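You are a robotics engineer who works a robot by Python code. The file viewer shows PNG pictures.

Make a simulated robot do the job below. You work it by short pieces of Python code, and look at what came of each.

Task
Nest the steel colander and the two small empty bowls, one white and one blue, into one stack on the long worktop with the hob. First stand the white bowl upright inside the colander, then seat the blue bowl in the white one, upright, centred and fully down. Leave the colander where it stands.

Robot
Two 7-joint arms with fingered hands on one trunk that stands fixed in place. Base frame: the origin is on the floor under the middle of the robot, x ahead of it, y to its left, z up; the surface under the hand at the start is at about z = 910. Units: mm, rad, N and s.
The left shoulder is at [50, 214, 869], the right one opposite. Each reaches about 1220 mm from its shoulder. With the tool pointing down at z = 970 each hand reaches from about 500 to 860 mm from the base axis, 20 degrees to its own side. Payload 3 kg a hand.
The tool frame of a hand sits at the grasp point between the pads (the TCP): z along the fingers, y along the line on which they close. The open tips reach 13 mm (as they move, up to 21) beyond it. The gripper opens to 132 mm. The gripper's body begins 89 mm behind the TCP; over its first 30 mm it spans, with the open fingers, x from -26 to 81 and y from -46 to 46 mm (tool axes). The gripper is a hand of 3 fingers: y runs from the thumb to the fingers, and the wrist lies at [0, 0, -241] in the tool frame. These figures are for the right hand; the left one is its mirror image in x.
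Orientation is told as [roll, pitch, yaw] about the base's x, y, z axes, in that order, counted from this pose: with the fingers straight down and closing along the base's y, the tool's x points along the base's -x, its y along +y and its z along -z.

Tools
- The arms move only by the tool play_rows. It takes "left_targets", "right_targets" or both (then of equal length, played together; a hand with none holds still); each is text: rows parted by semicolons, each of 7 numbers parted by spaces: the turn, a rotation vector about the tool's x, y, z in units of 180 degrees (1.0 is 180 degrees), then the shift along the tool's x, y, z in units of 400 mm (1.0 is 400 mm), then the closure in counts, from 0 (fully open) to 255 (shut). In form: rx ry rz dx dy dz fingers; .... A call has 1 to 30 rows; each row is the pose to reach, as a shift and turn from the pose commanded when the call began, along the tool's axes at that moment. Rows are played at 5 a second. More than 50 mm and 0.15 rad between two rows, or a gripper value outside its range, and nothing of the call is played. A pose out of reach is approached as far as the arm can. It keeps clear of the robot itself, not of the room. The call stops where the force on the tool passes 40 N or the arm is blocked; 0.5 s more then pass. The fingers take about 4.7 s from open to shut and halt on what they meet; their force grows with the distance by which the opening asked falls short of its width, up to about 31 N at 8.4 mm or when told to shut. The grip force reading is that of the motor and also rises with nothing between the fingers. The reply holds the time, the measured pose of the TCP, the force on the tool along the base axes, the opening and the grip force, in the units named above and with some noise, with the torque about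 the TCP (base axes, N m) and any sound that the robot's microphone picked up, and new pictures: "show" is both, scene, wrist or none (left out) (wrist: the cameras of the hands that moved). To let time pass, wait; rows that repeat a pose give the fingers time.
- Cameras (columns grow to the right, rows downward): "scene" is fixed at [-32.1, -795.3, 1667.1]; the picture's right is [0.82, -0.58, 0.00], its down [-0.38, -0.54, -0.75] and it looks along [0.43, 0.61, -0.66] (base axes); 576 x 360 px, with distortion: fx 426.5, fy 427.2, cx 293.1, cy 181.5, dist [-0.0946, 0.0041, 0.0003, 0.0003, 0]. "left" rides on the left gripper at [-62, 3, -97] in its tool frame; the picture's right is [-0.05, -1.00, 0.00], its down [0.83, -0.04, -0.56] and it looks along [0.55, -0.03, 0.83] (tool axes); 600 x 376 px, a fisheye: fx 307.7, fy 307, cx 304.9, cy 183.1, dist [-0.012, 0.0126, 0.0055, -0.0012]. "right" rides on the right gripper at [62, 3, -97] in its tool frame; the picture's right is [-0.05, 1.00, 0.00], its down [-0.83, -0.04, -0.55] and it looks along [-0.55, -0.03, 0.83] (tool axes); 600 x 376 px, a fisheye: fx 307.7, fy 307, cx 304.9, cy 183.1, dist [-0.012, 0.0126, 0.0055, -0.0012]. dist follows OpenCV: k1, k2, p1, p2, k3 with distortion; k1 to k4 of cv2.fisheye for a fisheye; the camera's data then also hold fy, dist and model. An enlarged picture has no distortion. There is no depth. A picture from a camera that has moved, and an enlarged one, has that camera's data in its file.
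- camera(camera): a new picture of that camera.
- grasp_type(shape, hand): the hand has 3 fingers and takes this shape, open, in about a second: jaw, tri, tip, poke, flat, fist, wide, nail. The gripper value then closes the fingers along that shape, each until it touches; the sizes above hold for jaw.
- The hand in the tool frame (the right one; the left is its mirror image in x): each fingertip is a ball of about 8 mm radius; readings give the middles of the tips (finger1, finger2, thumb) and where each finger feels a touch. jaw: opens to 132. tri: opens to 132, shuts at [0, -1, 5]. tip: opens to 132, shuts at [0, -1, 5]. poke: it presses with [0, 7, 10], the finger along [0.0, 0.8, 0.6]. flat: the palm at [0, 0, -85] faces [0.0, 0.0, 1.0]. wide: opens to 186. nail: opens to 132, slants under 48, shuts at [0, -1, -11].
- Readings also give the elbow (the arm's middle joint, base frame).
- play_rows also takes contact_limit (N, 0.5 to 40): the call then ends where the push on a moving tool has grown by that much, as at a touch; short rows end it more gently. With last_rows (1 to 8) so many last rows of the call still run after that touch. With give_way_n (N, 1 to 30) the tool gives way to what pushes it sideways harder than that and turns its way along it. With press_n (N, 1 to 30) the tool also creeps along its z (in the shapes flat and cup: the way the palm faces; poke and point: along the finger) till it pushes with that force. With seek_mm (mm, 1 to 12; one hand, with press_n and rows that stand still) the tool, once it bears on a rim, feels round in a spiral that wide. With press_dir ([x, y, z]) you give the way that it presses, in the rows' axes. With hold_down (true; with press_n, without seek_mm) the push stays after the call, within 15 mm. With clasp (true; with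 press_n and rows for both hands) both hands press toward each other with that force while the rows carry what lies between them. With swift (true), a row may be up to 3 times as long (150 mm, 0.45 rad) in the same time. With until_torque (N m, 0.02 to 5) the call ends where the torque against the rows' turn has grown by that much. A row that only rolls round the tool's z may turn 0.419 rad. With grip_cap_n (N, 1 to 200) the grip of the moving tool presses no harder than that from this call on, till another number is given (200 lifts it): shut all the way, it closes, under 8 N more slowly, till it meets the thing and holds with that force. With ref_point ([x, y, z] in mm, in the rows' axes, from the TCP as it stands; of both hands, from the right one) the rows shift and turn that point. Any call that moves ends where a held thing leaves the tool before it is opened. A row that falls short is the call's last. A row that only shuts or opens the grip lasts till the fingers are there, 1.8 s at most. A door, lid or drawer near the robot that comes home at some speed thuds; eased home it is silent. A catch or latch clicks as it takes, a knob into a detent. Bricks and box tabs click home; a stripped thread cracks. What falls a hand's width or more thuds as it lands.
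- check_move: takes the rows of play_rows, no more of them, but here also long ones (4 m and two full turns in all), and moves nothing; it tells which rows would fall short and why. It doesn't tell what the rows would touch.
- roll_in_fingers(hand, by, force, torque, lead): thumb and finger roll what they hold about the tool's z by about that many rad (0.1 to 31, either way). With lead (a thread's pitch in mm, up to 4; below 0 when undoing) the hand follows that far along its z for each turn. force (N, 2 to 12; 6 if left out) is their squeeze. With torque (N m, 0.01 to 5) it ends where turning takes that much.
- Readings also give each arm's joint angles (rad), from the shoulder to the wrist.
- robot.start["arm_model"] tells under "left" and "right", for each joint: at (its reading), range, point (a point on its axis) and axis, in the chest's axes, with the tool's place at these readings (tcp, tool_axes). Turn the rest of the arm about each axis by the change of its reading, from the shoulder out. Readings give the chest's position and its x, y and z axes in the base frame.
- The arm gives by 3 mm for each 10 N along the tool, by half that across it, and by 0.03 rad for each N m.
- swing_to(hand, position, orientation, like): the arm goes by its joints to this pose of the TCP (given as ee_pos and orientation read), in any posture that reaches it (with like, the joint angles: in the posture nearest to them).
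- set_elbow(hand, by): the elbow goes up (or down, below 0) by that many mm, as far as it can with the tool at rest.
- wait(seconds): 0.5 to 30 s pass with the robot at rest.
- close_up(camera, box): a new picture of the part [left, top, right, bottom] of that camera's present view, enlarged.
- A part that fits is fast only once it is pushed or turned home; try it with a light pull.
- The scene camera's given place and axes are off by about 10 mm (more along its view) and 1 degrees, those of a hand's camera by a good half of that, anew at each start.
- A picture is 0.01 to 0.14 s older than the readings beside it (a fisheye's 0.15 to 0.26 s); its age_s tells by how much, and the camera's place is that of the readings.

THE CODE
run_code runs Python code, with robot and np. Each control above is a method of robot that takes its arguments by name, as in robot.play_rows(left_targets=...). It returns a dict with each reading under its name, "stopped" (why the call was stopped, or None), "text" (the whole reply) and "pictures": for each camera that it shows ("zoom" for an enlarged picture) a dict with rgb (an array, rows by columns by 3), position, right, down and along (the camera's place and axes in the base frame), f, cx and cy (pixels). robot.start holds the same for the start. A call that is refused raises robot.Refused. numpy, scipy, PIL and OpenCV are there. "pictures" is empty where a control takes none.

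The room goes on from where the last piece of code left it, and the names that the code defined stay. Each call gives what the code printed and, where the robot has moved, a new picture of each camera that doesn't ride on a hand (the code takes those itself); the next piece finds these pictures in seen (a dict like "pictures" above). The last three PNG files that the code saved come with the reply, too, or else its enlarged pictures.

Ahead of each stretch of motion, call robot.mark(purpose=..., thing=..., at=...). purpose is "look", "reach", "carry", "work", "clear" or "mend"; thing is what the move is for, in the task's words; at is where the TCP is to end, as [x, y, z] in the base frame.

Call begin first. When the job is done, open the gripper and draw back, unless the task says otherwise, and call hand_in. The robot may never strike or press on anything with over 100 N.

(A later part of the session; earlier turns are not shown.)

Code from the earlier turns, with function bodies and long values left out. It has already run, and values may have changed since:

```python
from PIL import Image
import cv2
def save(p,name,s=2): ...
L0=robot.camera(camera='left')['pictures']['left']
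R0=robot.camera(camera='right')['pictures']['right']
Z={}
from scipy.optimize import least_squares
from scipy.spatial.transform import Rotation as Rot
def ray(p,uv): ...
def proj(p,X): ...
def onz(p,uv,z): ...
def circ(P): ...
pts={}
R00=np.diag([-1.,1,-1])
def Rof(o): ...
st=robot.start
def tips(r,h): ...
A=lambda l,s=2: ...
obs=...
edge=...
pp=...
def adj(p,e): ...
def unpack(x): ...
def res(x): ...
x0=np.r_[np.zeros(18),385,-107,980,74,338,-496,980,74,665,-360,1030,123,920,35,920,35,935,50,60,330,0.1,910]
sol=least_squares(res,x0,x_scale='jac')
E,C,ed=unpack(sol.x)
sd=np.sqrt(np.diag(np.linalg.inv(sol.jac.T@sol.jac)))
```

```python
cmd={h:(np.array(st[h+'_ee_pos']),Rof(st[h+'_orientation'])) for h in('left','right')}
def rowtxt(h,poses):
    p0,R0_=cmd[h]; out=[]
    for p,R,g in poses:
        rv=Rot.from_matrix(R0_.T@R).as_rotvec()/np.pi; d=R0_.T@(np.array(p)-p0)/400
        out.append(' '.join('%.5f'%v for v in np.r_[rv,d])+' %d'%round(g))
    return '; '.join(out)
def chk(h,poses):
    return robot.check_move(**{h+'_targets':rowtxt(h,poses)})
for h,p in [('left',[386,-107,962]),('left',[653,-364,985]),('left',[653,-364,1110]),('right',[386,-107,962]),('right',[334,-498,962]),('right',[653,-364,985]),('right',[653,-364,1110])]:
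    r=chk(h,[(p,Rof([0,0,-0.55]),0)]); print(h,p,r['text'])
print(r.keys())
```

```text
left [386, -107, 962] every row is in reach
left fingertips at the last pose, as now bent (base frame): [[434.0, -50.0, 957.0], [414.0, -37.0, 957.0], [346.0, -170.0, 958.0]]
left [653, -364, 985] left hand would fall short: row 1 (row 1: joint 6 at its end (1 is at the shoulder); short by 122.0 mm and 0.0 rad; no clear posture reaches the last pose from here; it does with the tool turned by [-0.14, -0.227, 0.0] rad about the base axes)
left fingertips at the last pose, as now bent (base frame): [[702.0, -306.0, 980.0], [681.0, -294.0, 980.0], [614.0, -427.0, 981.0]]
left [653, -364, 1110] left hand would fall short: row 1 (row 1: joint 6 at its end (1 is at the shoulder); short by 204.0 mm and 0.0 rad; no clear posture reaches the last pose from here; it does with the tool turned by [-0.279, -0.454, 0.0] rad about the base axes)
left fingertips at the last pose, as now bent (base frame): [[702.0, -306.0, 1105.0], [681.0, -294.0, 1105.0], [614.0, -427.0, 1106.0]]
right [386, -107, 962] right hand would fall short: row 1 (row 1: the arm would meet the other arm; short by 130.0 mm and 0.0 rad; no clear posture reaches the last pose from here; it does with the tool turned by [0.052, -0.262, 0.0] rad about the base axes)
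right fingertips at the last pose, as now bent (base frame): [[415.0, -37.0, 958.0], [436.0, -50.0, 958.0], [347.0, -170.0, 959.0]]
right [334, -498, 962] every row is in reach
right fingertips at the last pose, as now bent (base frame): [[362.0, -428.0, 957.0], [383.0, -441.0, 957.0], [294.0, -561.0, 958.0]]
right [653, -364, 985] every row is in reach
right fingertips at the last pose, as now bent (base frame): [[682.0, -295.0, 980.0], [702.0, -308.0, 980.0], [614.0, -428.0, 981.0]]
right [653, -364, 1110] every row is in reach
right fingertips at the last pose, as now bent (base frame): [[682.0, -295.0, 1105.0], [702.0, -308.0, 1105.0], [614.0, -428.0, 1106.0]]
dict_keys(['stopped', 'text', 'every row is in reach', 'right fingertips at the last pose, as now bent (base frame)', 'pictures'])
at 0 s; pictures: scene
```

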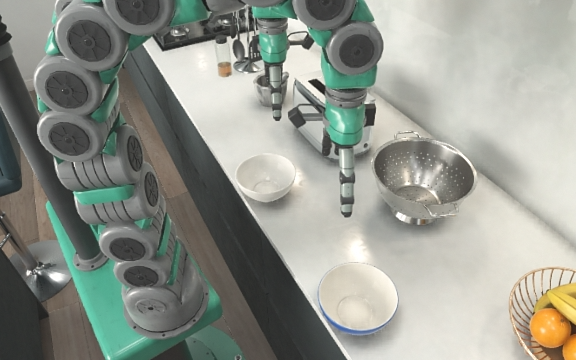

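```python
zc=lambda n:adj(Z[n],E[n[0]])
rings=[[(351,745),(393,780),(444,810),(501,831),(563,847),(629,855),(700,857),(772,851),(846,839),(919,820),(318,705)],
[(337,678),(374,715),(417,746),(468,770),(525,789),(586,800),(651,805),(719,803),(789,795),(858,779),(927,757)],
[(363,650),(401,682),(445,708),(495,729),(551,743),(610,751),(672,752),(736,747),(801,736),(867,717)],
[(364,588),(395,619),(431,647),(475,670),(524,686),(577,696),(633,700),(692,699),(752,691),(811,677)],
[(398,559),(429,587),(465,610),(508,628),(554,640),(603,647),(655,648),(709,644),(763,634),(817,619),(869,598)],
[(434,528),(464,552),(499,571),(538,584),(580,593),(626,597),(673,595),(816,561)],
[(468,496),(498,515),(529,529),(565,539),(643,545),(685,542),(768,521),(809,504),(847,484),(882,459)]]
for rg in rings:
    f=lambda v:np.linalg.norm(onz(zc('rc'),A(rg),v[0])[:,:2]-C['C'][:2],axis=1)-v[1]
    s=least_squares(f,[980,90]); print('ring',s.x.round(1),s.fun.std().round(2))
def prof(n,uv,c,zs):
    for z in zs: print(z,np.linalg.norm(onz(zc(n),uv,z)[:,:2]-c[:2],axis=1).min().round(1),end=' | ')
    print()
prof('rc',A([(277,710),(290,630),(330,860),(430,945),(560,992),(700,1008),(850,1000)]),C['C'],[1034])
prof('lb',A([(770,0),(680,85),(600,170),(520,270),(460,365),(400,495),(379,620),(395,715),(440,793),(500,843),(595,888)]),C['B'],range(920,980,5))
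prof('rw',A([(320,22),(250,130),(185,260),(148,380),(134,500),(150,600),(200,680),(270,730)]),C['W'],range(920,980,5))
print('toaster base',onz(zc('sf'),A([(660,395),(855,340),(610,368),(480,225)]),912).round())
print('toaster (right cam)',onz(adj(R0,E['r']),A([(1085,290),(1105,215),(1195,165),(1195,440)]),915).round())
print('mortar',onz(adj(L0,E['l']),A([(100,170)]),912).round(),onz(zc('sf'),A([(345,115)]),910).round())
def fk(h,q):
    m=st['arm_model'][h]; p=np.array(m['tcp']); R=np.array(m['tool_axes']).T
    for i in range(6,-1,-1):
        Ri=Rot.from_rotvec(np.array(m['axis'][i])*(q[i]-m['at'][i])).as_matrix(); c=np.array(m['point'][i])
        p=c+Ri@(p-c); R=Ri@R
    return p+st['chest position'],R
def ik(h,p,R):
    m=st['arm_model'][h]; rg=np.array(m['range'])
    def f(q):
        a,b=fk(h,q); return np.r_[a-p,300*Rot.from_matrix(b@R.T).as_rotvec(),q[2]*1]
    s=least_squares(f,m['at'],bounds=(rg[:,0],rg[:,1])); return s.x.round(2),round(s.cost,2)
for p in ([386,-107,962],[386,-107,1110],[334,-498,962],[653,-364,1120],[653,-364,980]): print(p,ik('right',p,Rof([0,0,-.55])))
print(ik('left',[480,150,1220],Rof([0,0,-.1])))
```

```text
ring [996.  106.1] 0.11
ring [984.2 102.4] 0.13
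ring [972.7  97.3] 0.12
ring [962.6  90.5] 0.15
ring [953.3  82.3] 0.08
ring [944.5  73.4] 0.08
ring [935.4  64.7] 0.09
1034 106.6 | 
920 42.5 | 925 47.1 | 930 51.8 | 935 56.5 | 940 60.5 | 945 63.9 | 950 66.6 | 955 68.9 | 960 70.6 | 965 72.3 | 970 73.1 | 975 74.4 | 
920 48.2 | 925 51.1 | 930 54.1 | 935 57.1 | 940 60.1 | 945 63.1 | 950 66.1 | 955 68.5 | 960 70.6 | 965 72.4 | 970 73.7 | 975 75.1 | 
toaster base [[ 597. -112.  912.]
 [ 716. -139.  912.]
 [ 590.  -77.  912.]
 [ 613.   75.  912.]]
toaster (right cam) [[ 658. -135.  915.]
 [ 599. -101.  915.]
 [ 605.   13.  915.]
 [ 979.   17.  915.]]
mortar [[613. 238. 912.]] [[617. 228. 910.]]
[386, -107, 962] (array([-0.31,  0.09, -0.  ,  0.49, -0.  ,  0.3 , -0.71]), np.float64(0.0))
[386, -107, 1110] (array([-0.31, -0.  , -0.  ,  0.43, -0.  ,  0.48, -0.71]), np.float64(0.0))
[334, -498, 962] (array([ 0.78,  0.11,  0.  ,  0.45, -0.  ,  0.34, -1.81]), np.float64(0.0))
[653, -364, 1120] (array([ 0.24,  0.21,  0.  ,  0.11, -0.  ,  0.68, -1.26]), np.float64(210.24))
[653, -364, 980] (array([ 0.24,  0.26, -0.  ,  0.15, -0.  ,  0.6 , -1.26]), np.float64(0.0))
(array([-0.14,  0.04,  0.  ,  0.29, -0.  ,  0.62,  1.61]), np.float64(0.0))
at 0 s; pictures: none, as the robot has not moved
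```

```python
Z['sl']=robot.close_up(camera='scene',box=[140,0,400,165])['pictures']['zoom']; save(Z['sl'],'sl.png',2)
Z['rt']=robot.close_up(camera='right',box=[500,60,600,240])['pictures']['zoom']; save(Z['rt'],'rt.png',1)
```

```text
at 0 s; pictures: sl.png, rt.png
```

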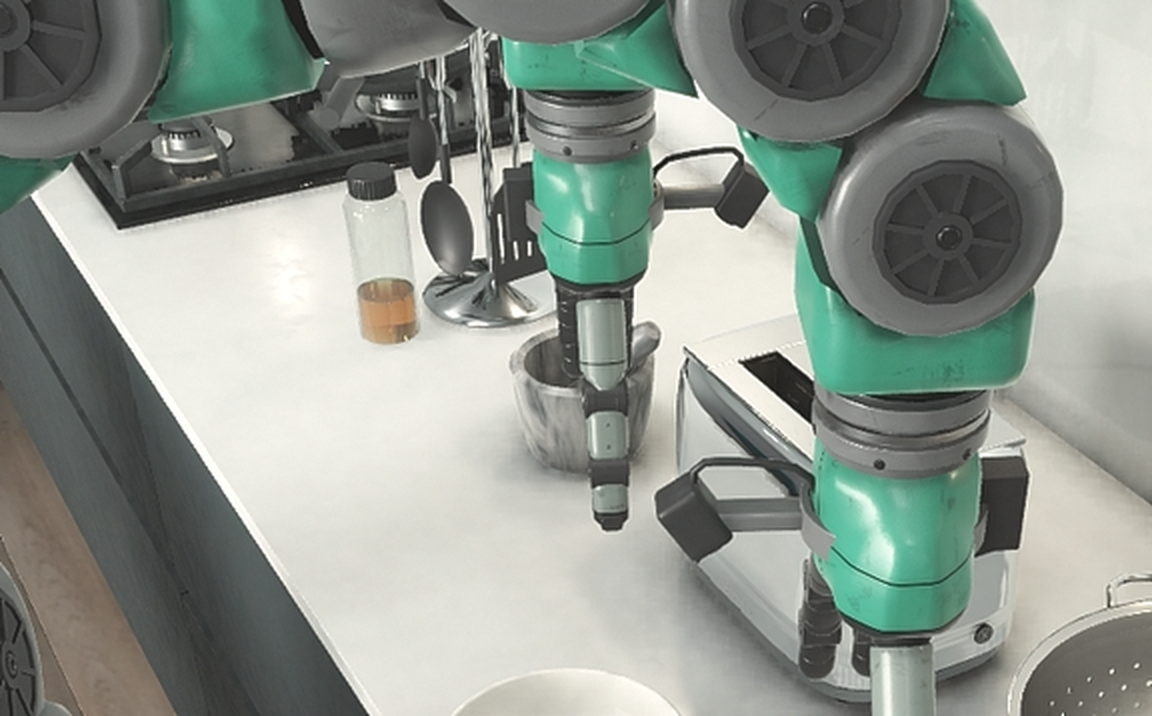

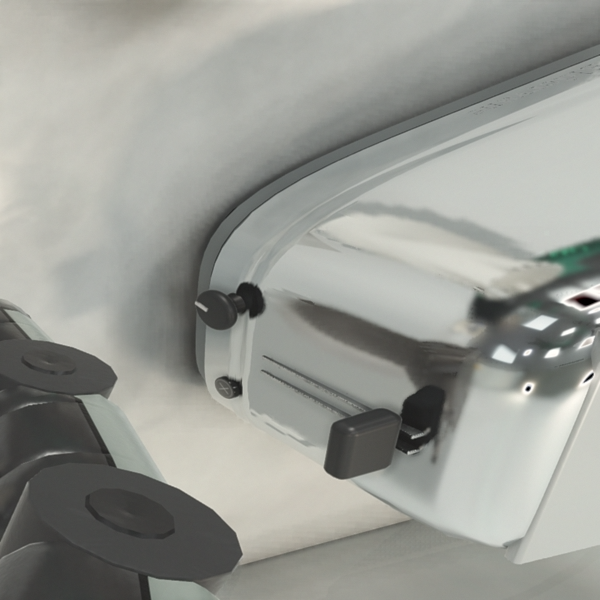

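```python
print('rack,bottle',onz(zc('sl'),A([(490,305),(390,330)]),910).round())
YAW=-0.5488; RD=Rof([0,0,YAW])
cmd={'left':(np.array([423.,-107.2,1181.5]),RD),'right':(np.array([352.,-400.8,1190.6]),RD)}
from scipy.interpolate import BSpline
from scipy.spatial.transform import Slerp
def path(h,ctrl,R1,g0,g1=None,vmax=40,n=None):
    P=np.array([cmd[h][0]]+[np.array(c,float) for c in ctrl]); k=min(2,len(P)-1)
    kn=np.r_[[0]*k,np.linspace(0,1,len(P)-k+1),[1]*k]; Q=BSpline(kn,P,k)(np.linspace(0,1,600))
    s=np.r_[0,np.cumsum(np.linalg.norm(np.diff(Q,axis=0),axis=1))]
    if n is None: n=max(2,int(np.ceil(1.34*s[-1]/vmax)))
    t=np.arange(1,n+1)/n; a=.25
    u=np.where(t<a,t**2/(2*a),np.where(t>1-a,1-a-(1-t)**2/(2*a),t-a/2))/(1-a); u=np.clip(u,0,1)
    sl=Slerp([0,1],Rot.from_matrix([cmd[h][1],R1])); g1=g0 if g1 is None else g1
    return [(np.array([np.interp(x*s[-1],s,Q[:,i]) for i in range(3)]),sl(x).as_matrix(),g0+(g1-g0)*x) for x in u]
def play(d,**kw):
    r=robot.play_rows(**{h+'_targets':rowtxt(h,p) for h,p in d.items()},**kw)
    for h,p in d.items():
        if r['stopped']: cmd[h]=(np.array(r[h+'_ee_pos']),p[-1][1])
        else: cmd[h]=(np.array(p[-1][0],float),p[-1][1])
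    print(r['text']); return r
pl=path('left',[[500,180,1185]],Rof([0,0,0.0]),0,n=11); pl+= [pl[-1]]*3
pr=path('right',[[382,-130,1160],[385.7,-106.6,1030]],RD,0,n=14)
print(robot.check_move(left_targets=rowtxt('left',pl),right_targets=rowtxt('right',pr))['text'])
print(np.array([p[0] for p in pr]).round())
```

```text
rack,bottle [[706. 506. 910.]
 [611. 519. 910.]]
every row is in reach
left fingertips at the last pose, as now bent (base frame): [[512.0, 254.0, 1180.0], [488.0, 254.0, 1180.0], [500.0, 105.0, 1181.0]]
right fingertips at the last pose, as now bent (base frame): [[414.0, -37.0, 1025.0], [435.0, -50.0, 1025.0], [347.0, -171.0, 1026.0]]
[[ 353. -396. 1190.]
 [ 354. -382. 1188.]
 [ 357. -357. 1185.]
 [ 360. -325. 1179.]
 [ 364. -292. 1172.]
 [ 368. -259. 1163.]
 [ 371. -227. 1152.]
 [ 375. -196. 1137.]
 [ 378. -167. 1120.]
 [ 381. -141. 1097.]
 [ 384. -122. 1071.]
 [ 385. -111. 1049.]
 [ 386. -108. 1035.]
 [ 386. -107. 1030.]]
at 0 s; pictures: scene
```

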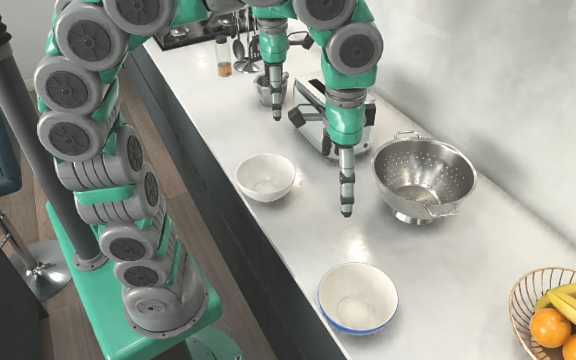

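```python
robot.mark(purpose='reach',thing='white bowl',at=[386,-107,960])
r=robot.grasp_type(shape='wide',hand='right'); print(r['right_fingertips'],r['right_grip_width'])
pr=path('right',[[382,-130,1150],[385.7,-106.6,1005]],RD,0,n=14)
r=play({'left':pl,'right':pr},show='both')
P1=robot.camera(camera='right')['pictures']['right']; save(P1,'r.png')
PL1=robot.camera(camera='left')['pictures']['left']; save(PL1,'l.png')
```

```text
[[12.4, 101.1, -12.0], [-12.0, 100.9, -12.3], [-0.2, -100.8, -15.2]] 185.7
time_s: 4.1
left_ee_pos: [499.3, 180.7, 1182.1]
left_orientation: [0.003, -0.003, -0.004]
left_contact_force: [-0.6, 0.1, 0.2]
left_moment: [0.03, -0.02, 0.0]
left_grip_width: 131.8
left_grip_force: 0.1
left_shape: jaw
left_fingertips: [[-11.7, 74.5, 5.1], [11.7, 74.0, 4.9], [0.5, -75.0, 4.0]]
left_joint angles: [-0.206, 0.051, 0.077, 0.302, -0.155, 0.592, 1.717]
left_elbow: [251.3, 218.2, 1485.6]
right_ee_pos: [384.3, -107.2, 1004.7]
right_orientation: [0.0, 0.0, -0.546]
right_contact_force: [-1.2, 0.2, 0.4]
right_moment: [0.0, 0.0, -0.01]
right_grip_width: 185.7
right_grip_force: 0.0
right_shape: wide
right_fingertips: [[11.4, 102.4, -12.3], [-12.1, 102.2, -12.3], [0.5, -102.4, -15.1]]
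right_joint angles: [-0.159, -0.035, -0.293, 0.531, 0.627, 0.405, -1.178]
right_elbow: [168.4, -77.4, 1418.3]
left joints allow a turn about the tool's z of: [5.061, -1.571]
right joints allow a turn about the tool's z of: [4.363, -2.967]
chest position: [-0.3, -0.4, 954.4]
chest axes: [[1.0, 0.0, 0.0], [0.0, 1.0, 0.0], [0.0, 0.0, 1.0]]
at 4 s; pictures: scene, r.png, l.png
```

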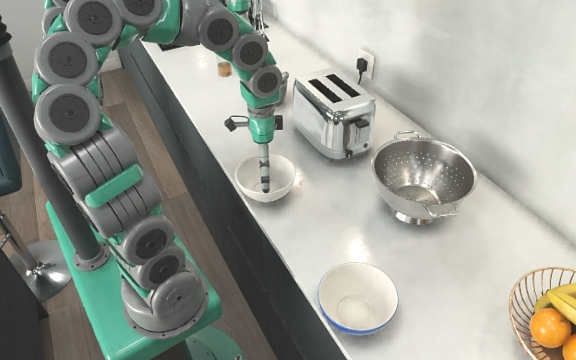

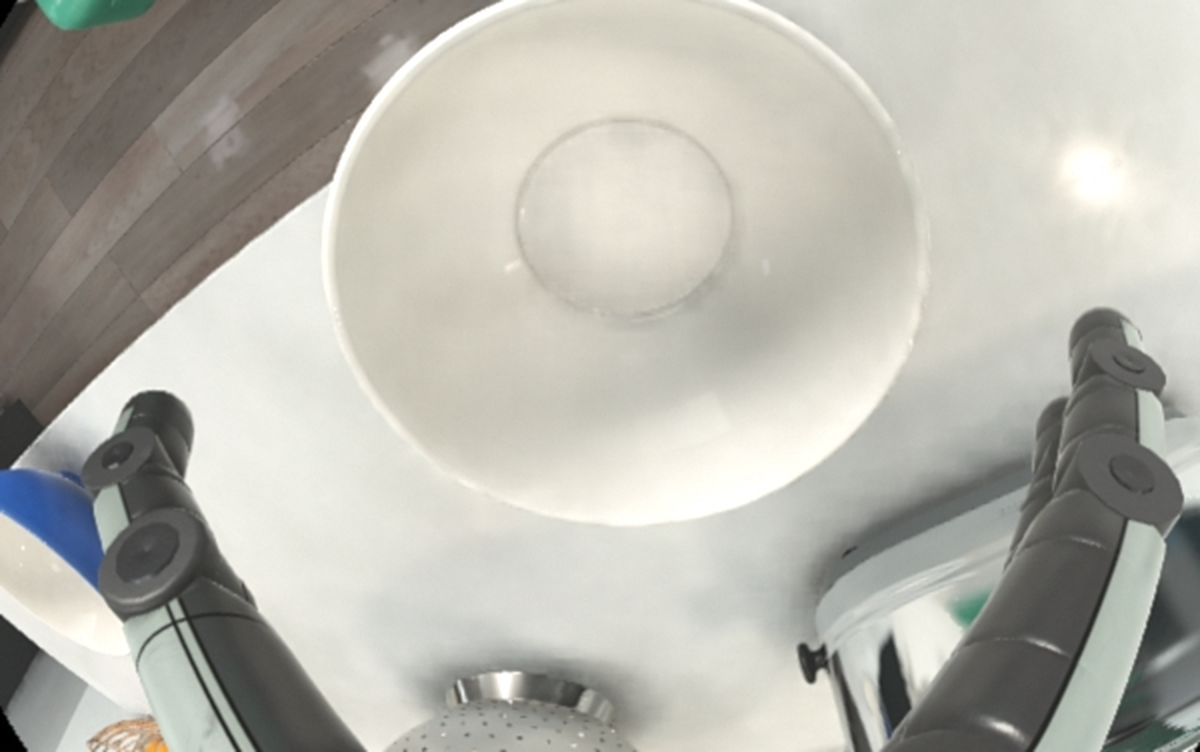

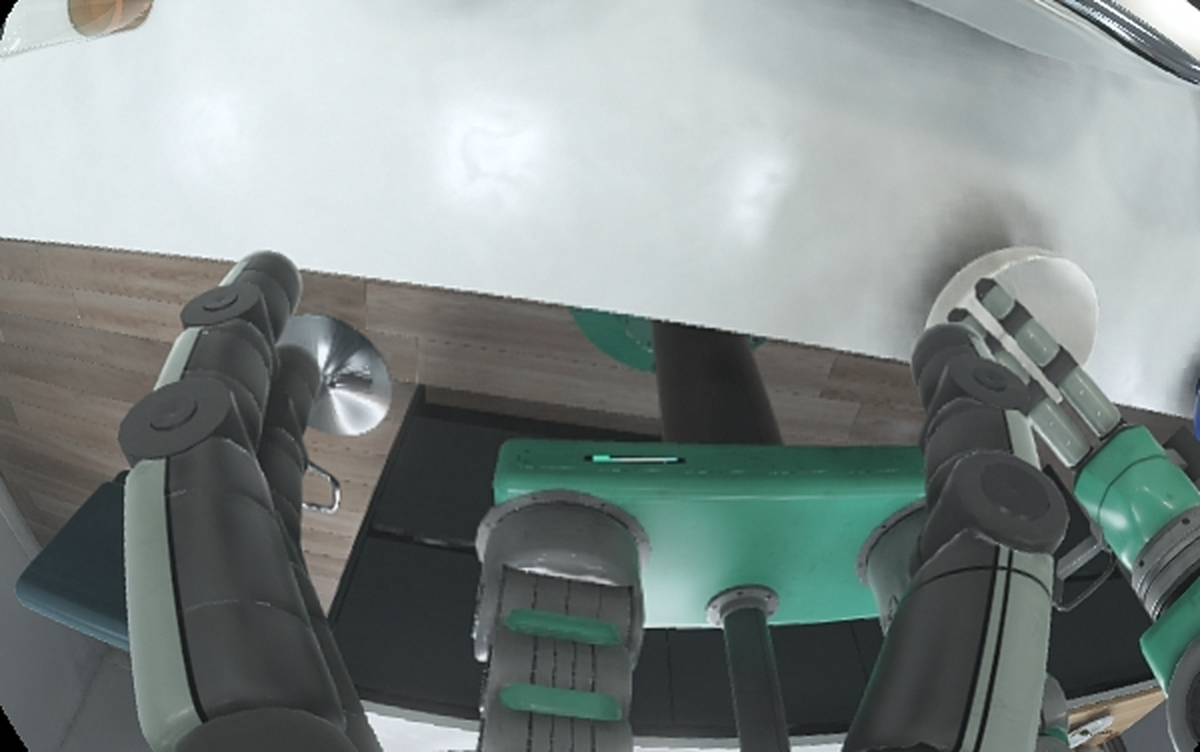

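```python
Z['r1']=P1
w1=A([(322,260),(333,180),(370,108),(430,42),(495,3),(760,3),(830,50),(890,122),(922,200),(929,265),(912,348),(860,430),(780,490),(700,517),(630,525),(540,514),(450,477),(380,413),(335,330)])
w2=A([(517,220),(540,157),(580,129),(625,119),(680,135),(720,178),(733,225),(710,281),(625,316),(550,287)])
print(circ(onz(zc('r1'),w1,C['W'][2])),circ(onz(zc('r1'),w2,C['w'][2])))
obs+=[('r','r1','W',w1,0),('r','r1','w',w2,0),('r','r1','F',A([(458,681),(480,674),(510,671),(550,675),(590,686),(606,697)]),0)]
edge+=[('r','r1',A([(330,182),(200,281),(100,372),(40,440)]))]
sol=least_squares(res,sol.x,x_scale='jac'); E,C,ed=unpack(sol.x)
print(sol.cost,len(sol.fun))
for k in E: print(k,E[k].round(4))
for k in C: print(k,C[k].round(1))
print(ed)
print(proj(zc('r1'),tips(r,'right'))*2, proj(P1,tips(r,'right'))*2, P1['position']-r['right_ee_pos'],R0['position']-st['right_ee_pos'])
Z['s2']=robot.close_up(camera='scene',box=[215,110,315,210])['pictures']['zoom']
im=cv2.resize(Z['s2']['rgb'].astype(np.uint8),None,fx=2,fy=2,interpolation=cv2.INTER_CUBIC)
for u in proj(zc('s2'),tips(r,'right'))*2: cv2.circle(im,tuple(int(a) for a in u),3,(255,0,0),-1)
Image.fromarray(im).save('s2.png')
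```

```text
[ 388.09663202 -105.55840483   74.62697841    0.45441789] [ 387.91596932 -105.50150045   33.8912709     0.46494669]
38.96922453758513 293
s [ 7.376   7.1878 -1.3844 -0.0088  0.0148 -0.0187]
l [ 3.4964 -0.3806  2.4925  0.0004  0.0011 -0.0101]
r [-3.5858  2.7519  2.3345 -0.0075  0.0052 -0.003 ]
W [ 387.8 -105.9  977.8   75.2]
B [ 333.3 -498.3  978.2   74.9]
C [ 653.1 -366.5 1034.2  120.3]
w [ 387.8 -105.9  920.3   34.2]
b [ 333.3 -498.3  919.3   34.4]
c [ 653.1 -366.5  928.5   53.3]
F [ 653.1 -366.5  910.9   62.5]
[341.44935164   0.13505687 909.924814  ]
[[1101.48146426  333.52378427]
 [1066.05763938  421.94969421]
 [ 157.33370689  421.79065128]] [[1110.06857734  319.37476591]
 [1073.86727392  411.06106554]
 [ 139.42653973  413.46350568]] [-51.5  35.1  97.4] [-52.   35.4  97.4]
at 4 s; pictures: s2.png
```

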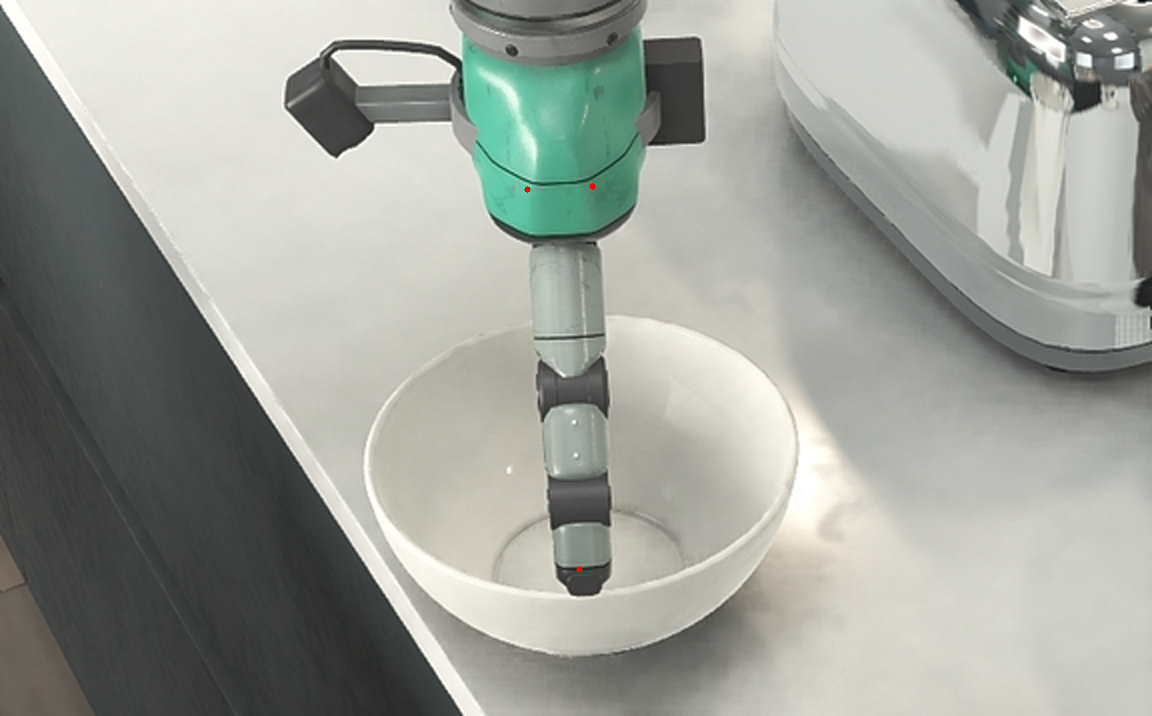

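```python
def play(d,**kw):
    r=robot.play_rows(**{h+'_targets':rowtxt(h,p) for h,p in d.items()},**kw)
    for h,p in d.items():
        if r['stopped']: cmd[h]=(np.array(r[h+'_ee_pos']),p[-1][1])
        else: cmd[h]=(np.array(p[-1][0],float),p[-1][1])
    print('\n'.join(l for l in r['text'].split('\n') if not l.startswith(('left','chest')))); return r
r=play({'right':path('right',[[388.2,-105.7,962]],RD,0,22,n=4)})
P2=robot.camera(camera='right')['pictures']['right']; save(P2,'r.png')
Z['s2']=robot.close_up(camera='scene',box=[215,120,315,220])['pictures']['zoom']; save(Z['s2'],'s2.png')
```

```text
time_s: 5.4
right_ee_pos: [388.6, -106.1, 962.1]
right_orientation: [-0.001, 0.002, -0.551]
right_contact_force: [0.1, 0.5, -0.5]
right_moment: [0.0, -0.01, 0.0]
right_grip_width: 170.7
right_grip_force: 0.0
right_shape: wide
right_fingertips: [[12.1, 92.9, -5.9], [-12.6, 91.9, -6.5], [0.1, -90.9, -7.5]]
right_joint angles: [-0.215, -0.014, -0.272, 0.559, 0.637, 0.351, -1.182]
right_elbow: [192.0, -74.0, 1402.1]
right joints allow a turn about the tool's z of: [4.363, -2.967]
at 5 s; pictures: scene, r.png, s2.png
```

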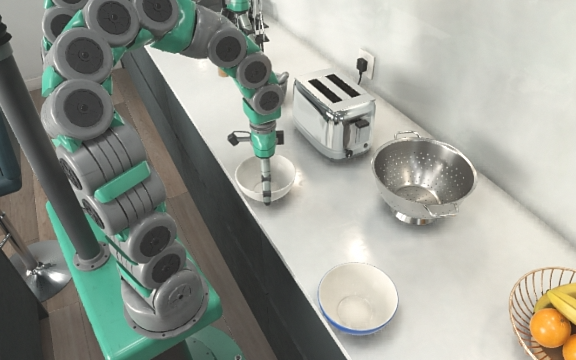

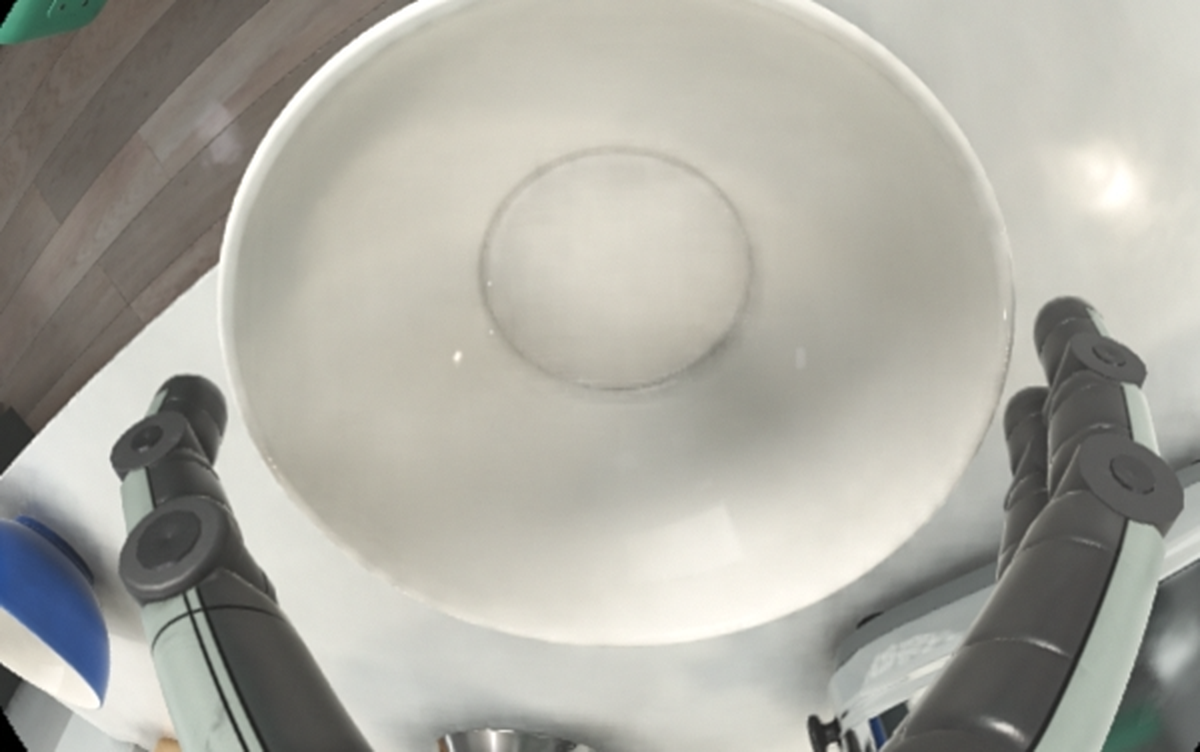

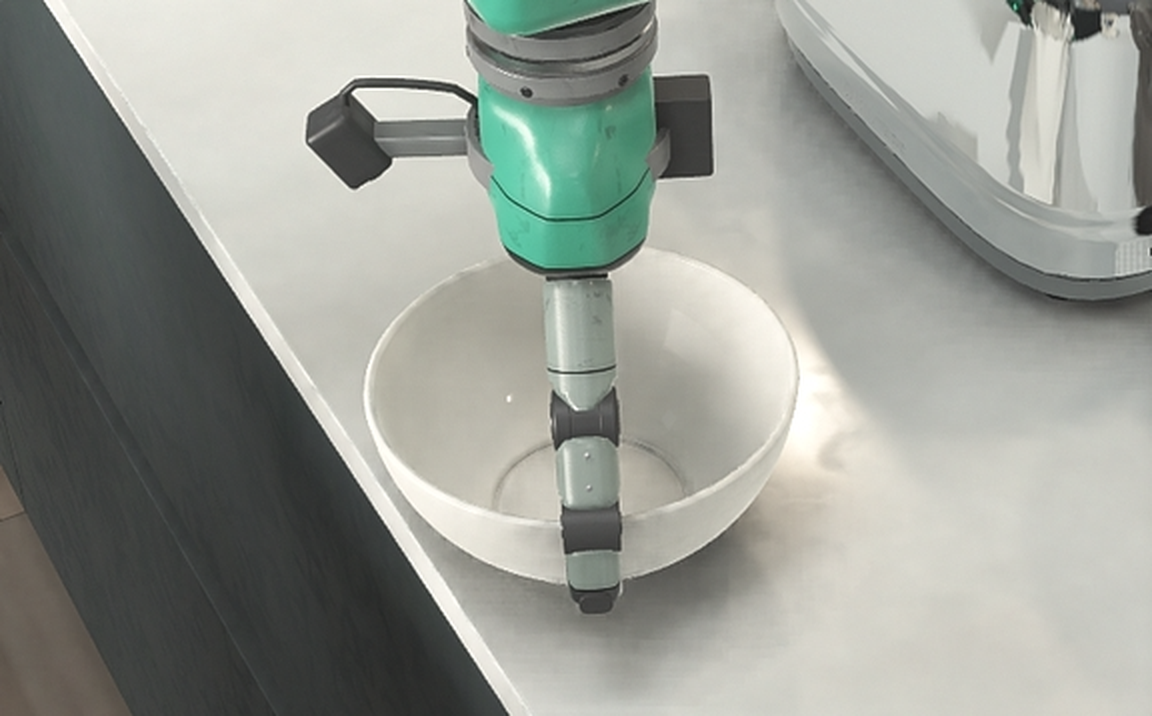

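```python
hold=lambda g,n=1:[(cmd['right'][0],cmd['right'][1],g)]*n
r=play({'right':hold(255,1)},grip_cap_n=18)
P3=robot.camera(camera='right')['pictures']['right']; save(P3,'r.png')
Z['s2']=robot.close_up(camera='scene',box=[215,120,315,220])['pictures']['zoom']; save(Z['s2'],'s2.png')
```

```text
time_s: 6.7
right_ee_pos: [386.9, -106.2, 963.2]
right_orientation: [-0.001, 0.0, -0.551]
right_contact_force: [0.1, 0.3, 1.9]
right_mean force: [0.31, 0.29, 1.0]
right_moment: [-0.03, 0.0, 0.0]
right_grip_width: 153.4
right_grip_force: 18.0
right_shape: wide
right_fingertips: [[11.9, 82.2, 0.2], [-12.2, 82.2, 0.1], [0.0, -82.0, -1.4]]
right_touch: [[11.0, 74.3, -15.0], [-10.8, 73.5, -15.5], [0.3, -74.2, -15.4]]
right_joint angles: [-0.215, -0.014, -0.272, 0.559, 0.637, 0.351, -1.182]
right_elbow: [190.0, -72.8, 1400.6]
right joints allow a turn about the tool's z of: [4.363, -2.967]
at 7 s; pictures: scene, r.png, s2.png
```

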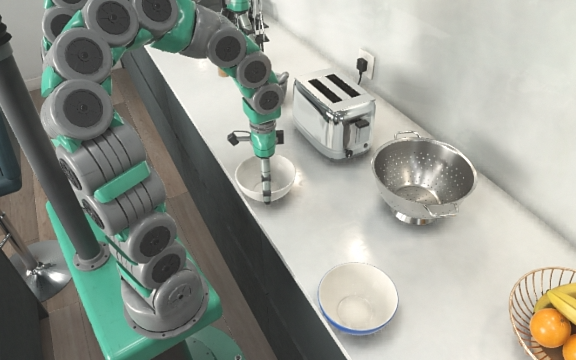

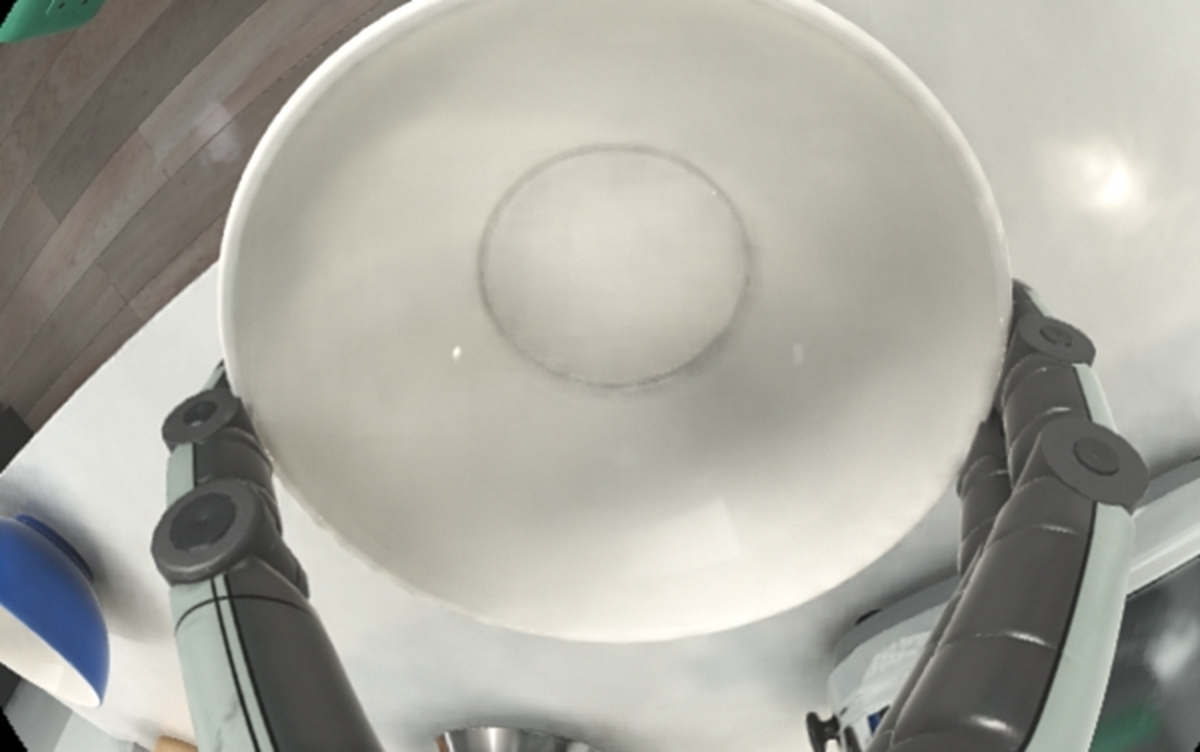

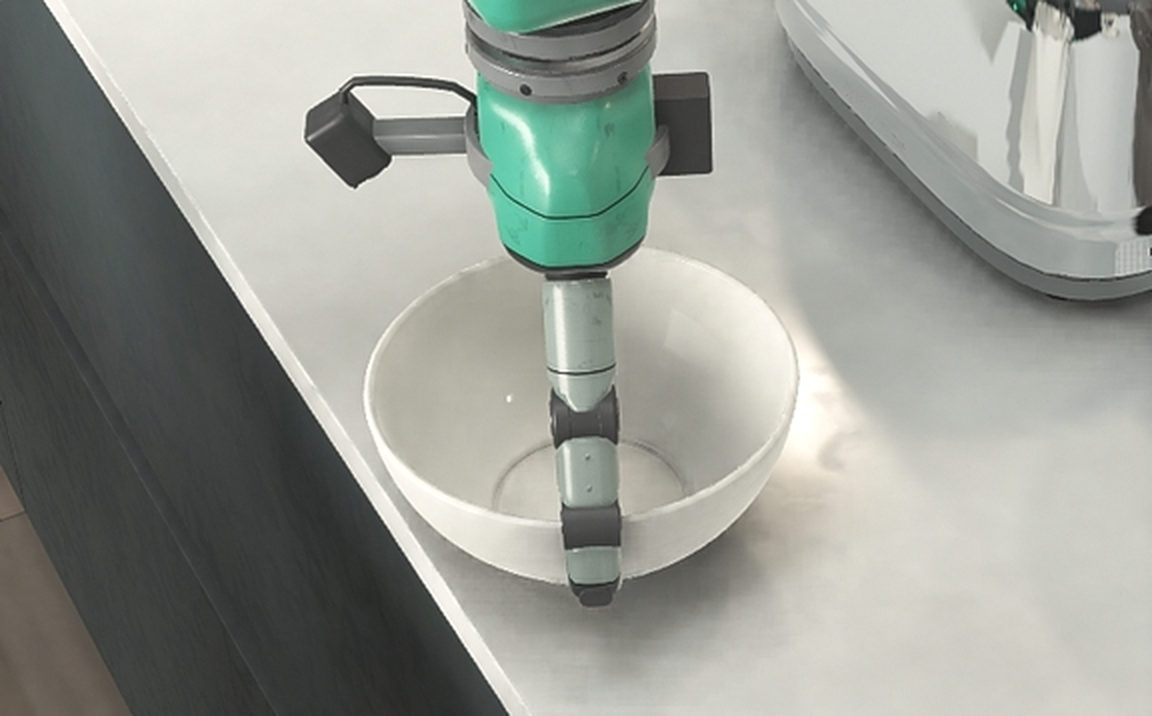

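```python
robot.mark(purpose='carry',thing='white bowl',at=[653,-366,982])
r=play({'right':path('right',[[388.2,-105.7,1000]],RD,255,n=4)})
t=np.array(r.get('right_touch'),float)
ok=t.shape==(3,3) and (t[:,2]<-12.5).all() and not r['stopped']
pc=path('right',[[392,-112,1085],[450,-190,1120],[605,-338,1116],[653,-366.3,1090]],RD,255,vmax=38)
c=chk('right',pc); print(ok,c['text'],len(pc))
if ok and 'every row' in c['text']:
    r=play({'right':pc})
P4=robot.camera(camera='right')['pictures']['right']; save(P4,'r.png')
Z['s3']=robot.close_up(camera='scene',box=[355,90,500,235])['pictures']['zoom']; save(Z['s3'],'s2.png')
```

```text
time_s: 8.0
right_ee_pos: [387.9, -104.7, 1000.2]
right_orientation: [-0.001, 0.0, -0.551]
right_contact_force: [-0.7, -0.5, -3.9]
right_moment: [0.03, 0.03, 0.01]
right_grip_width: 148.8
right_grip_force: 17.9
right_shape: wide
right_fingertips: [[12.8, 80.8, 1.7], [-11.6, 81.1, 0.9], [0.5, -80.8, -0.2]]
right_touch: [[10.0, 74.4, -3.5], [-11.2, 74.5, -4.5], [-0.6, -73.6, -8.5]]
right_joint angles: [-0.169, -0.03, -0.283, 0.532, 0.611, 0.396, -1.161]
right_elbow: [174.9, -72.9, 1414.2]
right joints allow a turn about the tool's z of: [4.363, -2.967]
False every row is in reach
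right fingertips at the last pose, as now bent (base frame): [[685.0, -291.0, 1089.0], [706.0, -303.0, 1089.0], [611.0, -435.0, 1090.0]] 16
at 8 s; pictures: scene, r.png, s2.png
```

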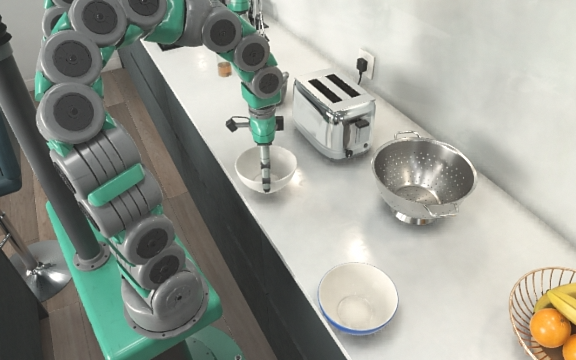

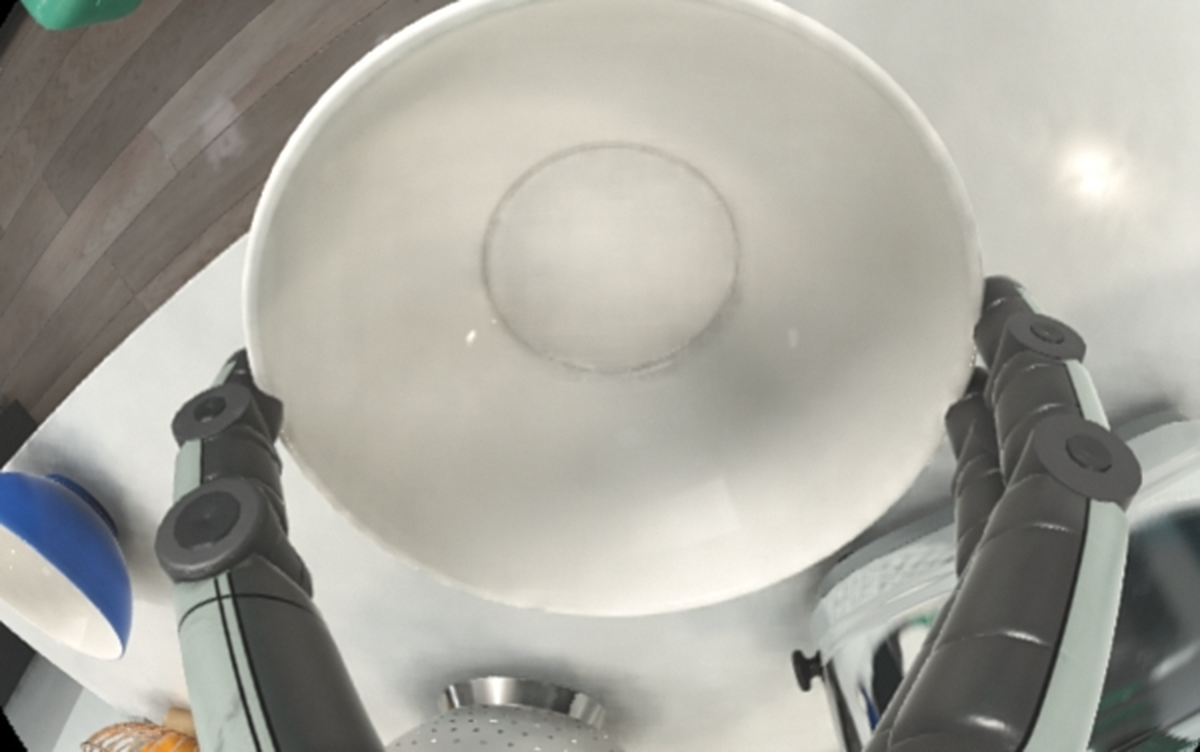

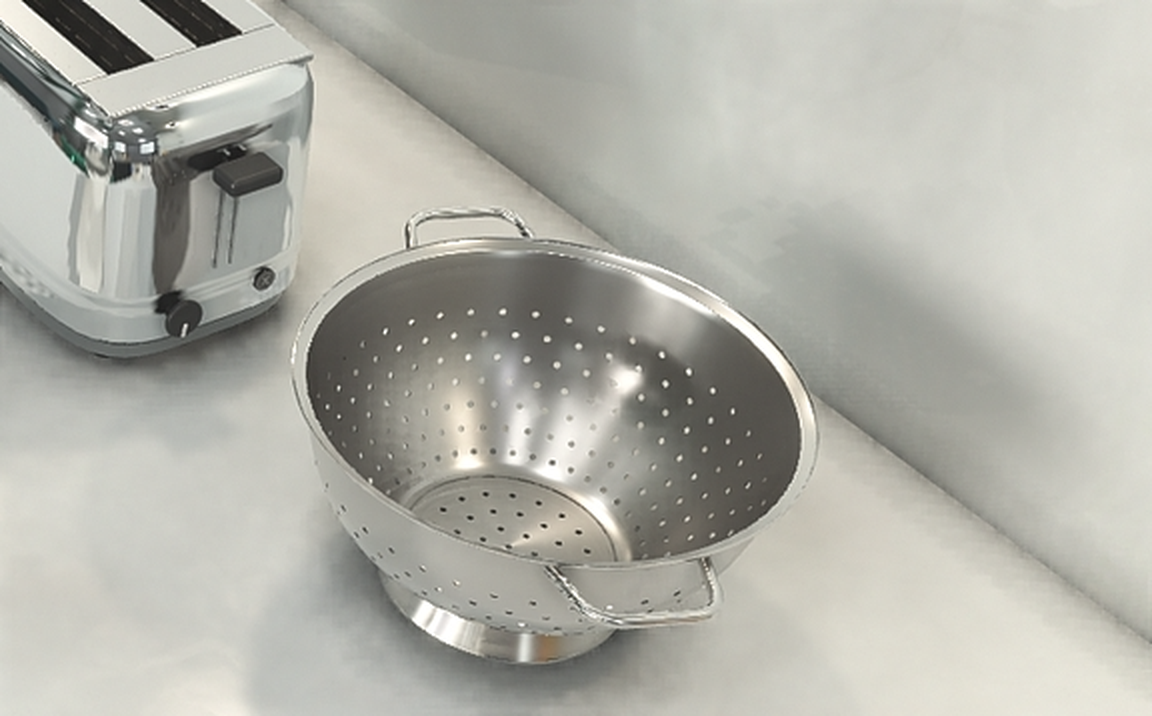

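```python
r=robot.wait(seconds=1.0)
print({k:v for k,v in r.items() if k.startswith('right')})
P5=robot.camera(camera='right')['pictures']['right']; save(P5,'r.png')
a=robot.close_up(camera='right',box=[70,160,170,300])['pictures']['zoom']['rgb'];b=robot.close_up(camera='right',box=[455,125,580,265])['pictures']['zoom']['rgb']
Image.fromarray(np.hstack([a,b]).astype(np.uint8)).save('f.png')
Z['s2']=robot.close_up(camera='scene',box=[215,120,315,220])['pictures']['zoom']; save(Z['s2'],'s2.png')
```

```text
{'right_ee_pos': [387.8, -104.6, 1000.2], 'right_orientation': [-0.001, 0.0, -0.551], 'right_contact_force': [1.2, 0.1, -3.4], 'right_mean force': [-0.25, 0.16, -3.29], 'right_moment': [0.02, -0.01, 0.03], 'right_grip_width': 148.8, 'right_grip_force': 18.1, 'right_shape': 'wide', 'right_fingertips': [[12.8, 80.8, 1.7], [-11.6, 81.1, 0.9], [0.5, -80.8, -0.2]], 'right_touch': [[9.9, 74.8, -3.5], [-11.2, 74.2, -4.0], [-0.2, -72.5, -9.5]], 'right_joint angles': [-0.169, -0.03, -0.281, 0.532, 0.611, 0.398, -1.161], 'right_elbow': [174.9, -72.9, 1414.2]}
at 9 s; pictures: scene, r.png, f.png, s2.png
```

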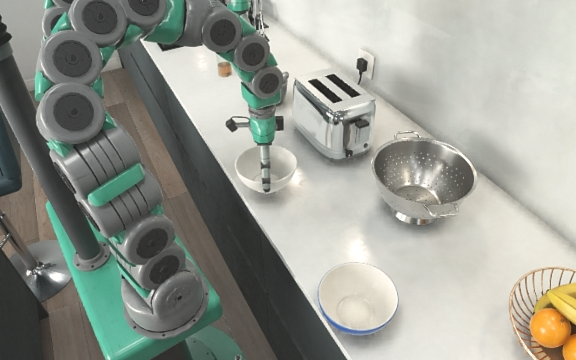

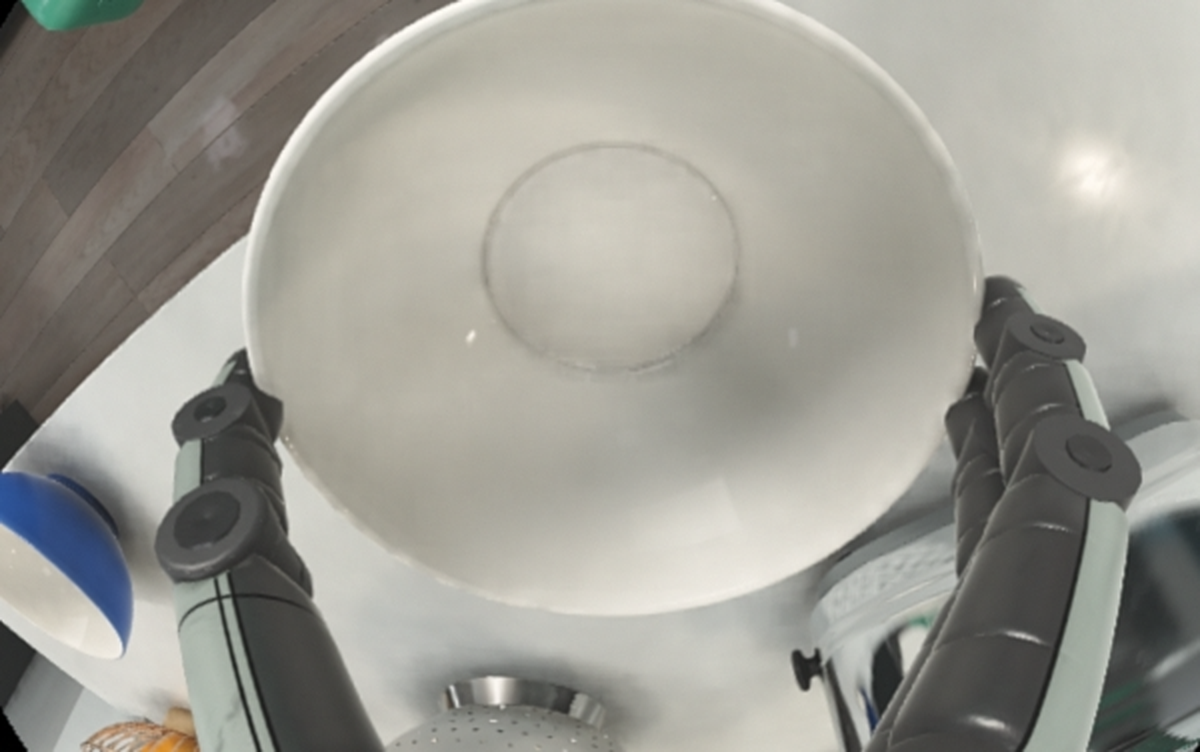

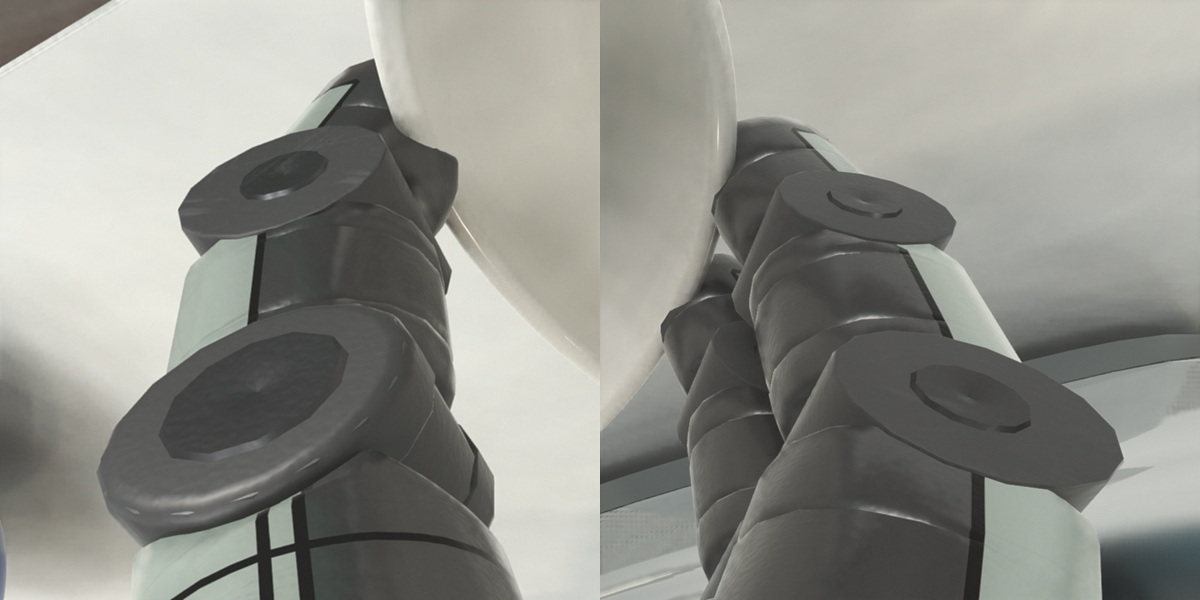

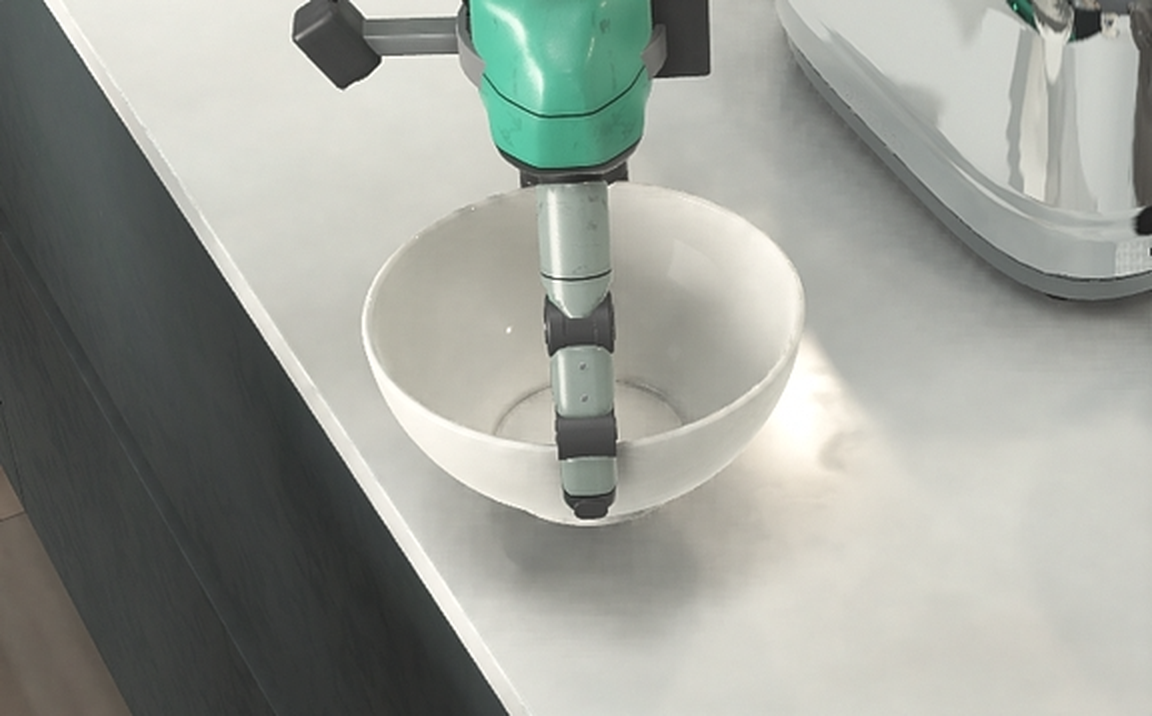

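```python
from scipy.ndimage import map_coordinates,gaussian_filter
def bowlpose(p,rim,ring,c0):
    def f(v):
        n=Rot.from_rotvec([v[3],v[4],0]).apply([0,0,1]); out=[]
        for uv,dz,rad in((rim,0,75.1),(ring,-58,34.2)):
            d=ray(p,uv); c=v[:3]+dz*n; t=((c-p['position'])@n)/(d@n)
            out+=list(np.linalg.norm(p['position']+d*t[:,None]-c,axis=1)-rad)
        return out
    s=least_squares(f,np.r_[c0,0,0]); return s.x.round(3),np.std(s.fun).round(2)
print(bowlpose(adj(P3,E['r']),A([(218,300),(235,200),(290,95),(400,5),(830,7),(920,80),(985,180),(1012,290),(940,490),(830,583),(720,629),(620,641),(500,627),(390,583),(300,505)]),A([(480,265),(515,185),(612,146),(700,178),(748,265),(712,347),(615,385),(520,350)]),[388,-106,978]),963.2)
print(bowlpose(adj(P5,E['r']),A([(243,290),(262,190),(325,92),(440,7),(800,10),(890,80),(955,175),(983,280),(920,465),(820,555),(720,603),(615,616),(500,600),(400,560),(320,490)]),A([(483,257),(517,180),(610,144),(695,175),(739,260),(705,335),(612,372),(520,337)]),[388,-106,1010]),1000.2)
g=lambda p:cv2.GaussianBlur(cv2.cvtColor(p['rgb'].astype(np.uint8),cv2.COLOR_RGB2GRAY).astype(np.float32),(0,0),1)
for p in(P4,P5):
    G=g(p); o=[]
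    for y in(60,80,100):
        row=np.diff(G[y,110:175]); i=row.argmax(); w=row[i-3:i+4]; o.append(110+i+(w*np.arange(-3,4)).sum()/w.sum())
    print(np.round(o,2))
```

```text
(array([ 387.995, -105.259,  977.291,   -0.011,    0.   ]), np.float64(0.37)) 963.2
(array([ 390.424, -105.923, 1006.585,   -0.02 ,    0.005]), np.float64(0.53)) 1000.2
[150.   137.16 128.11]
[150.   137.15 128.04]
at 9 s; pictures: none, as the robot has not moved
```

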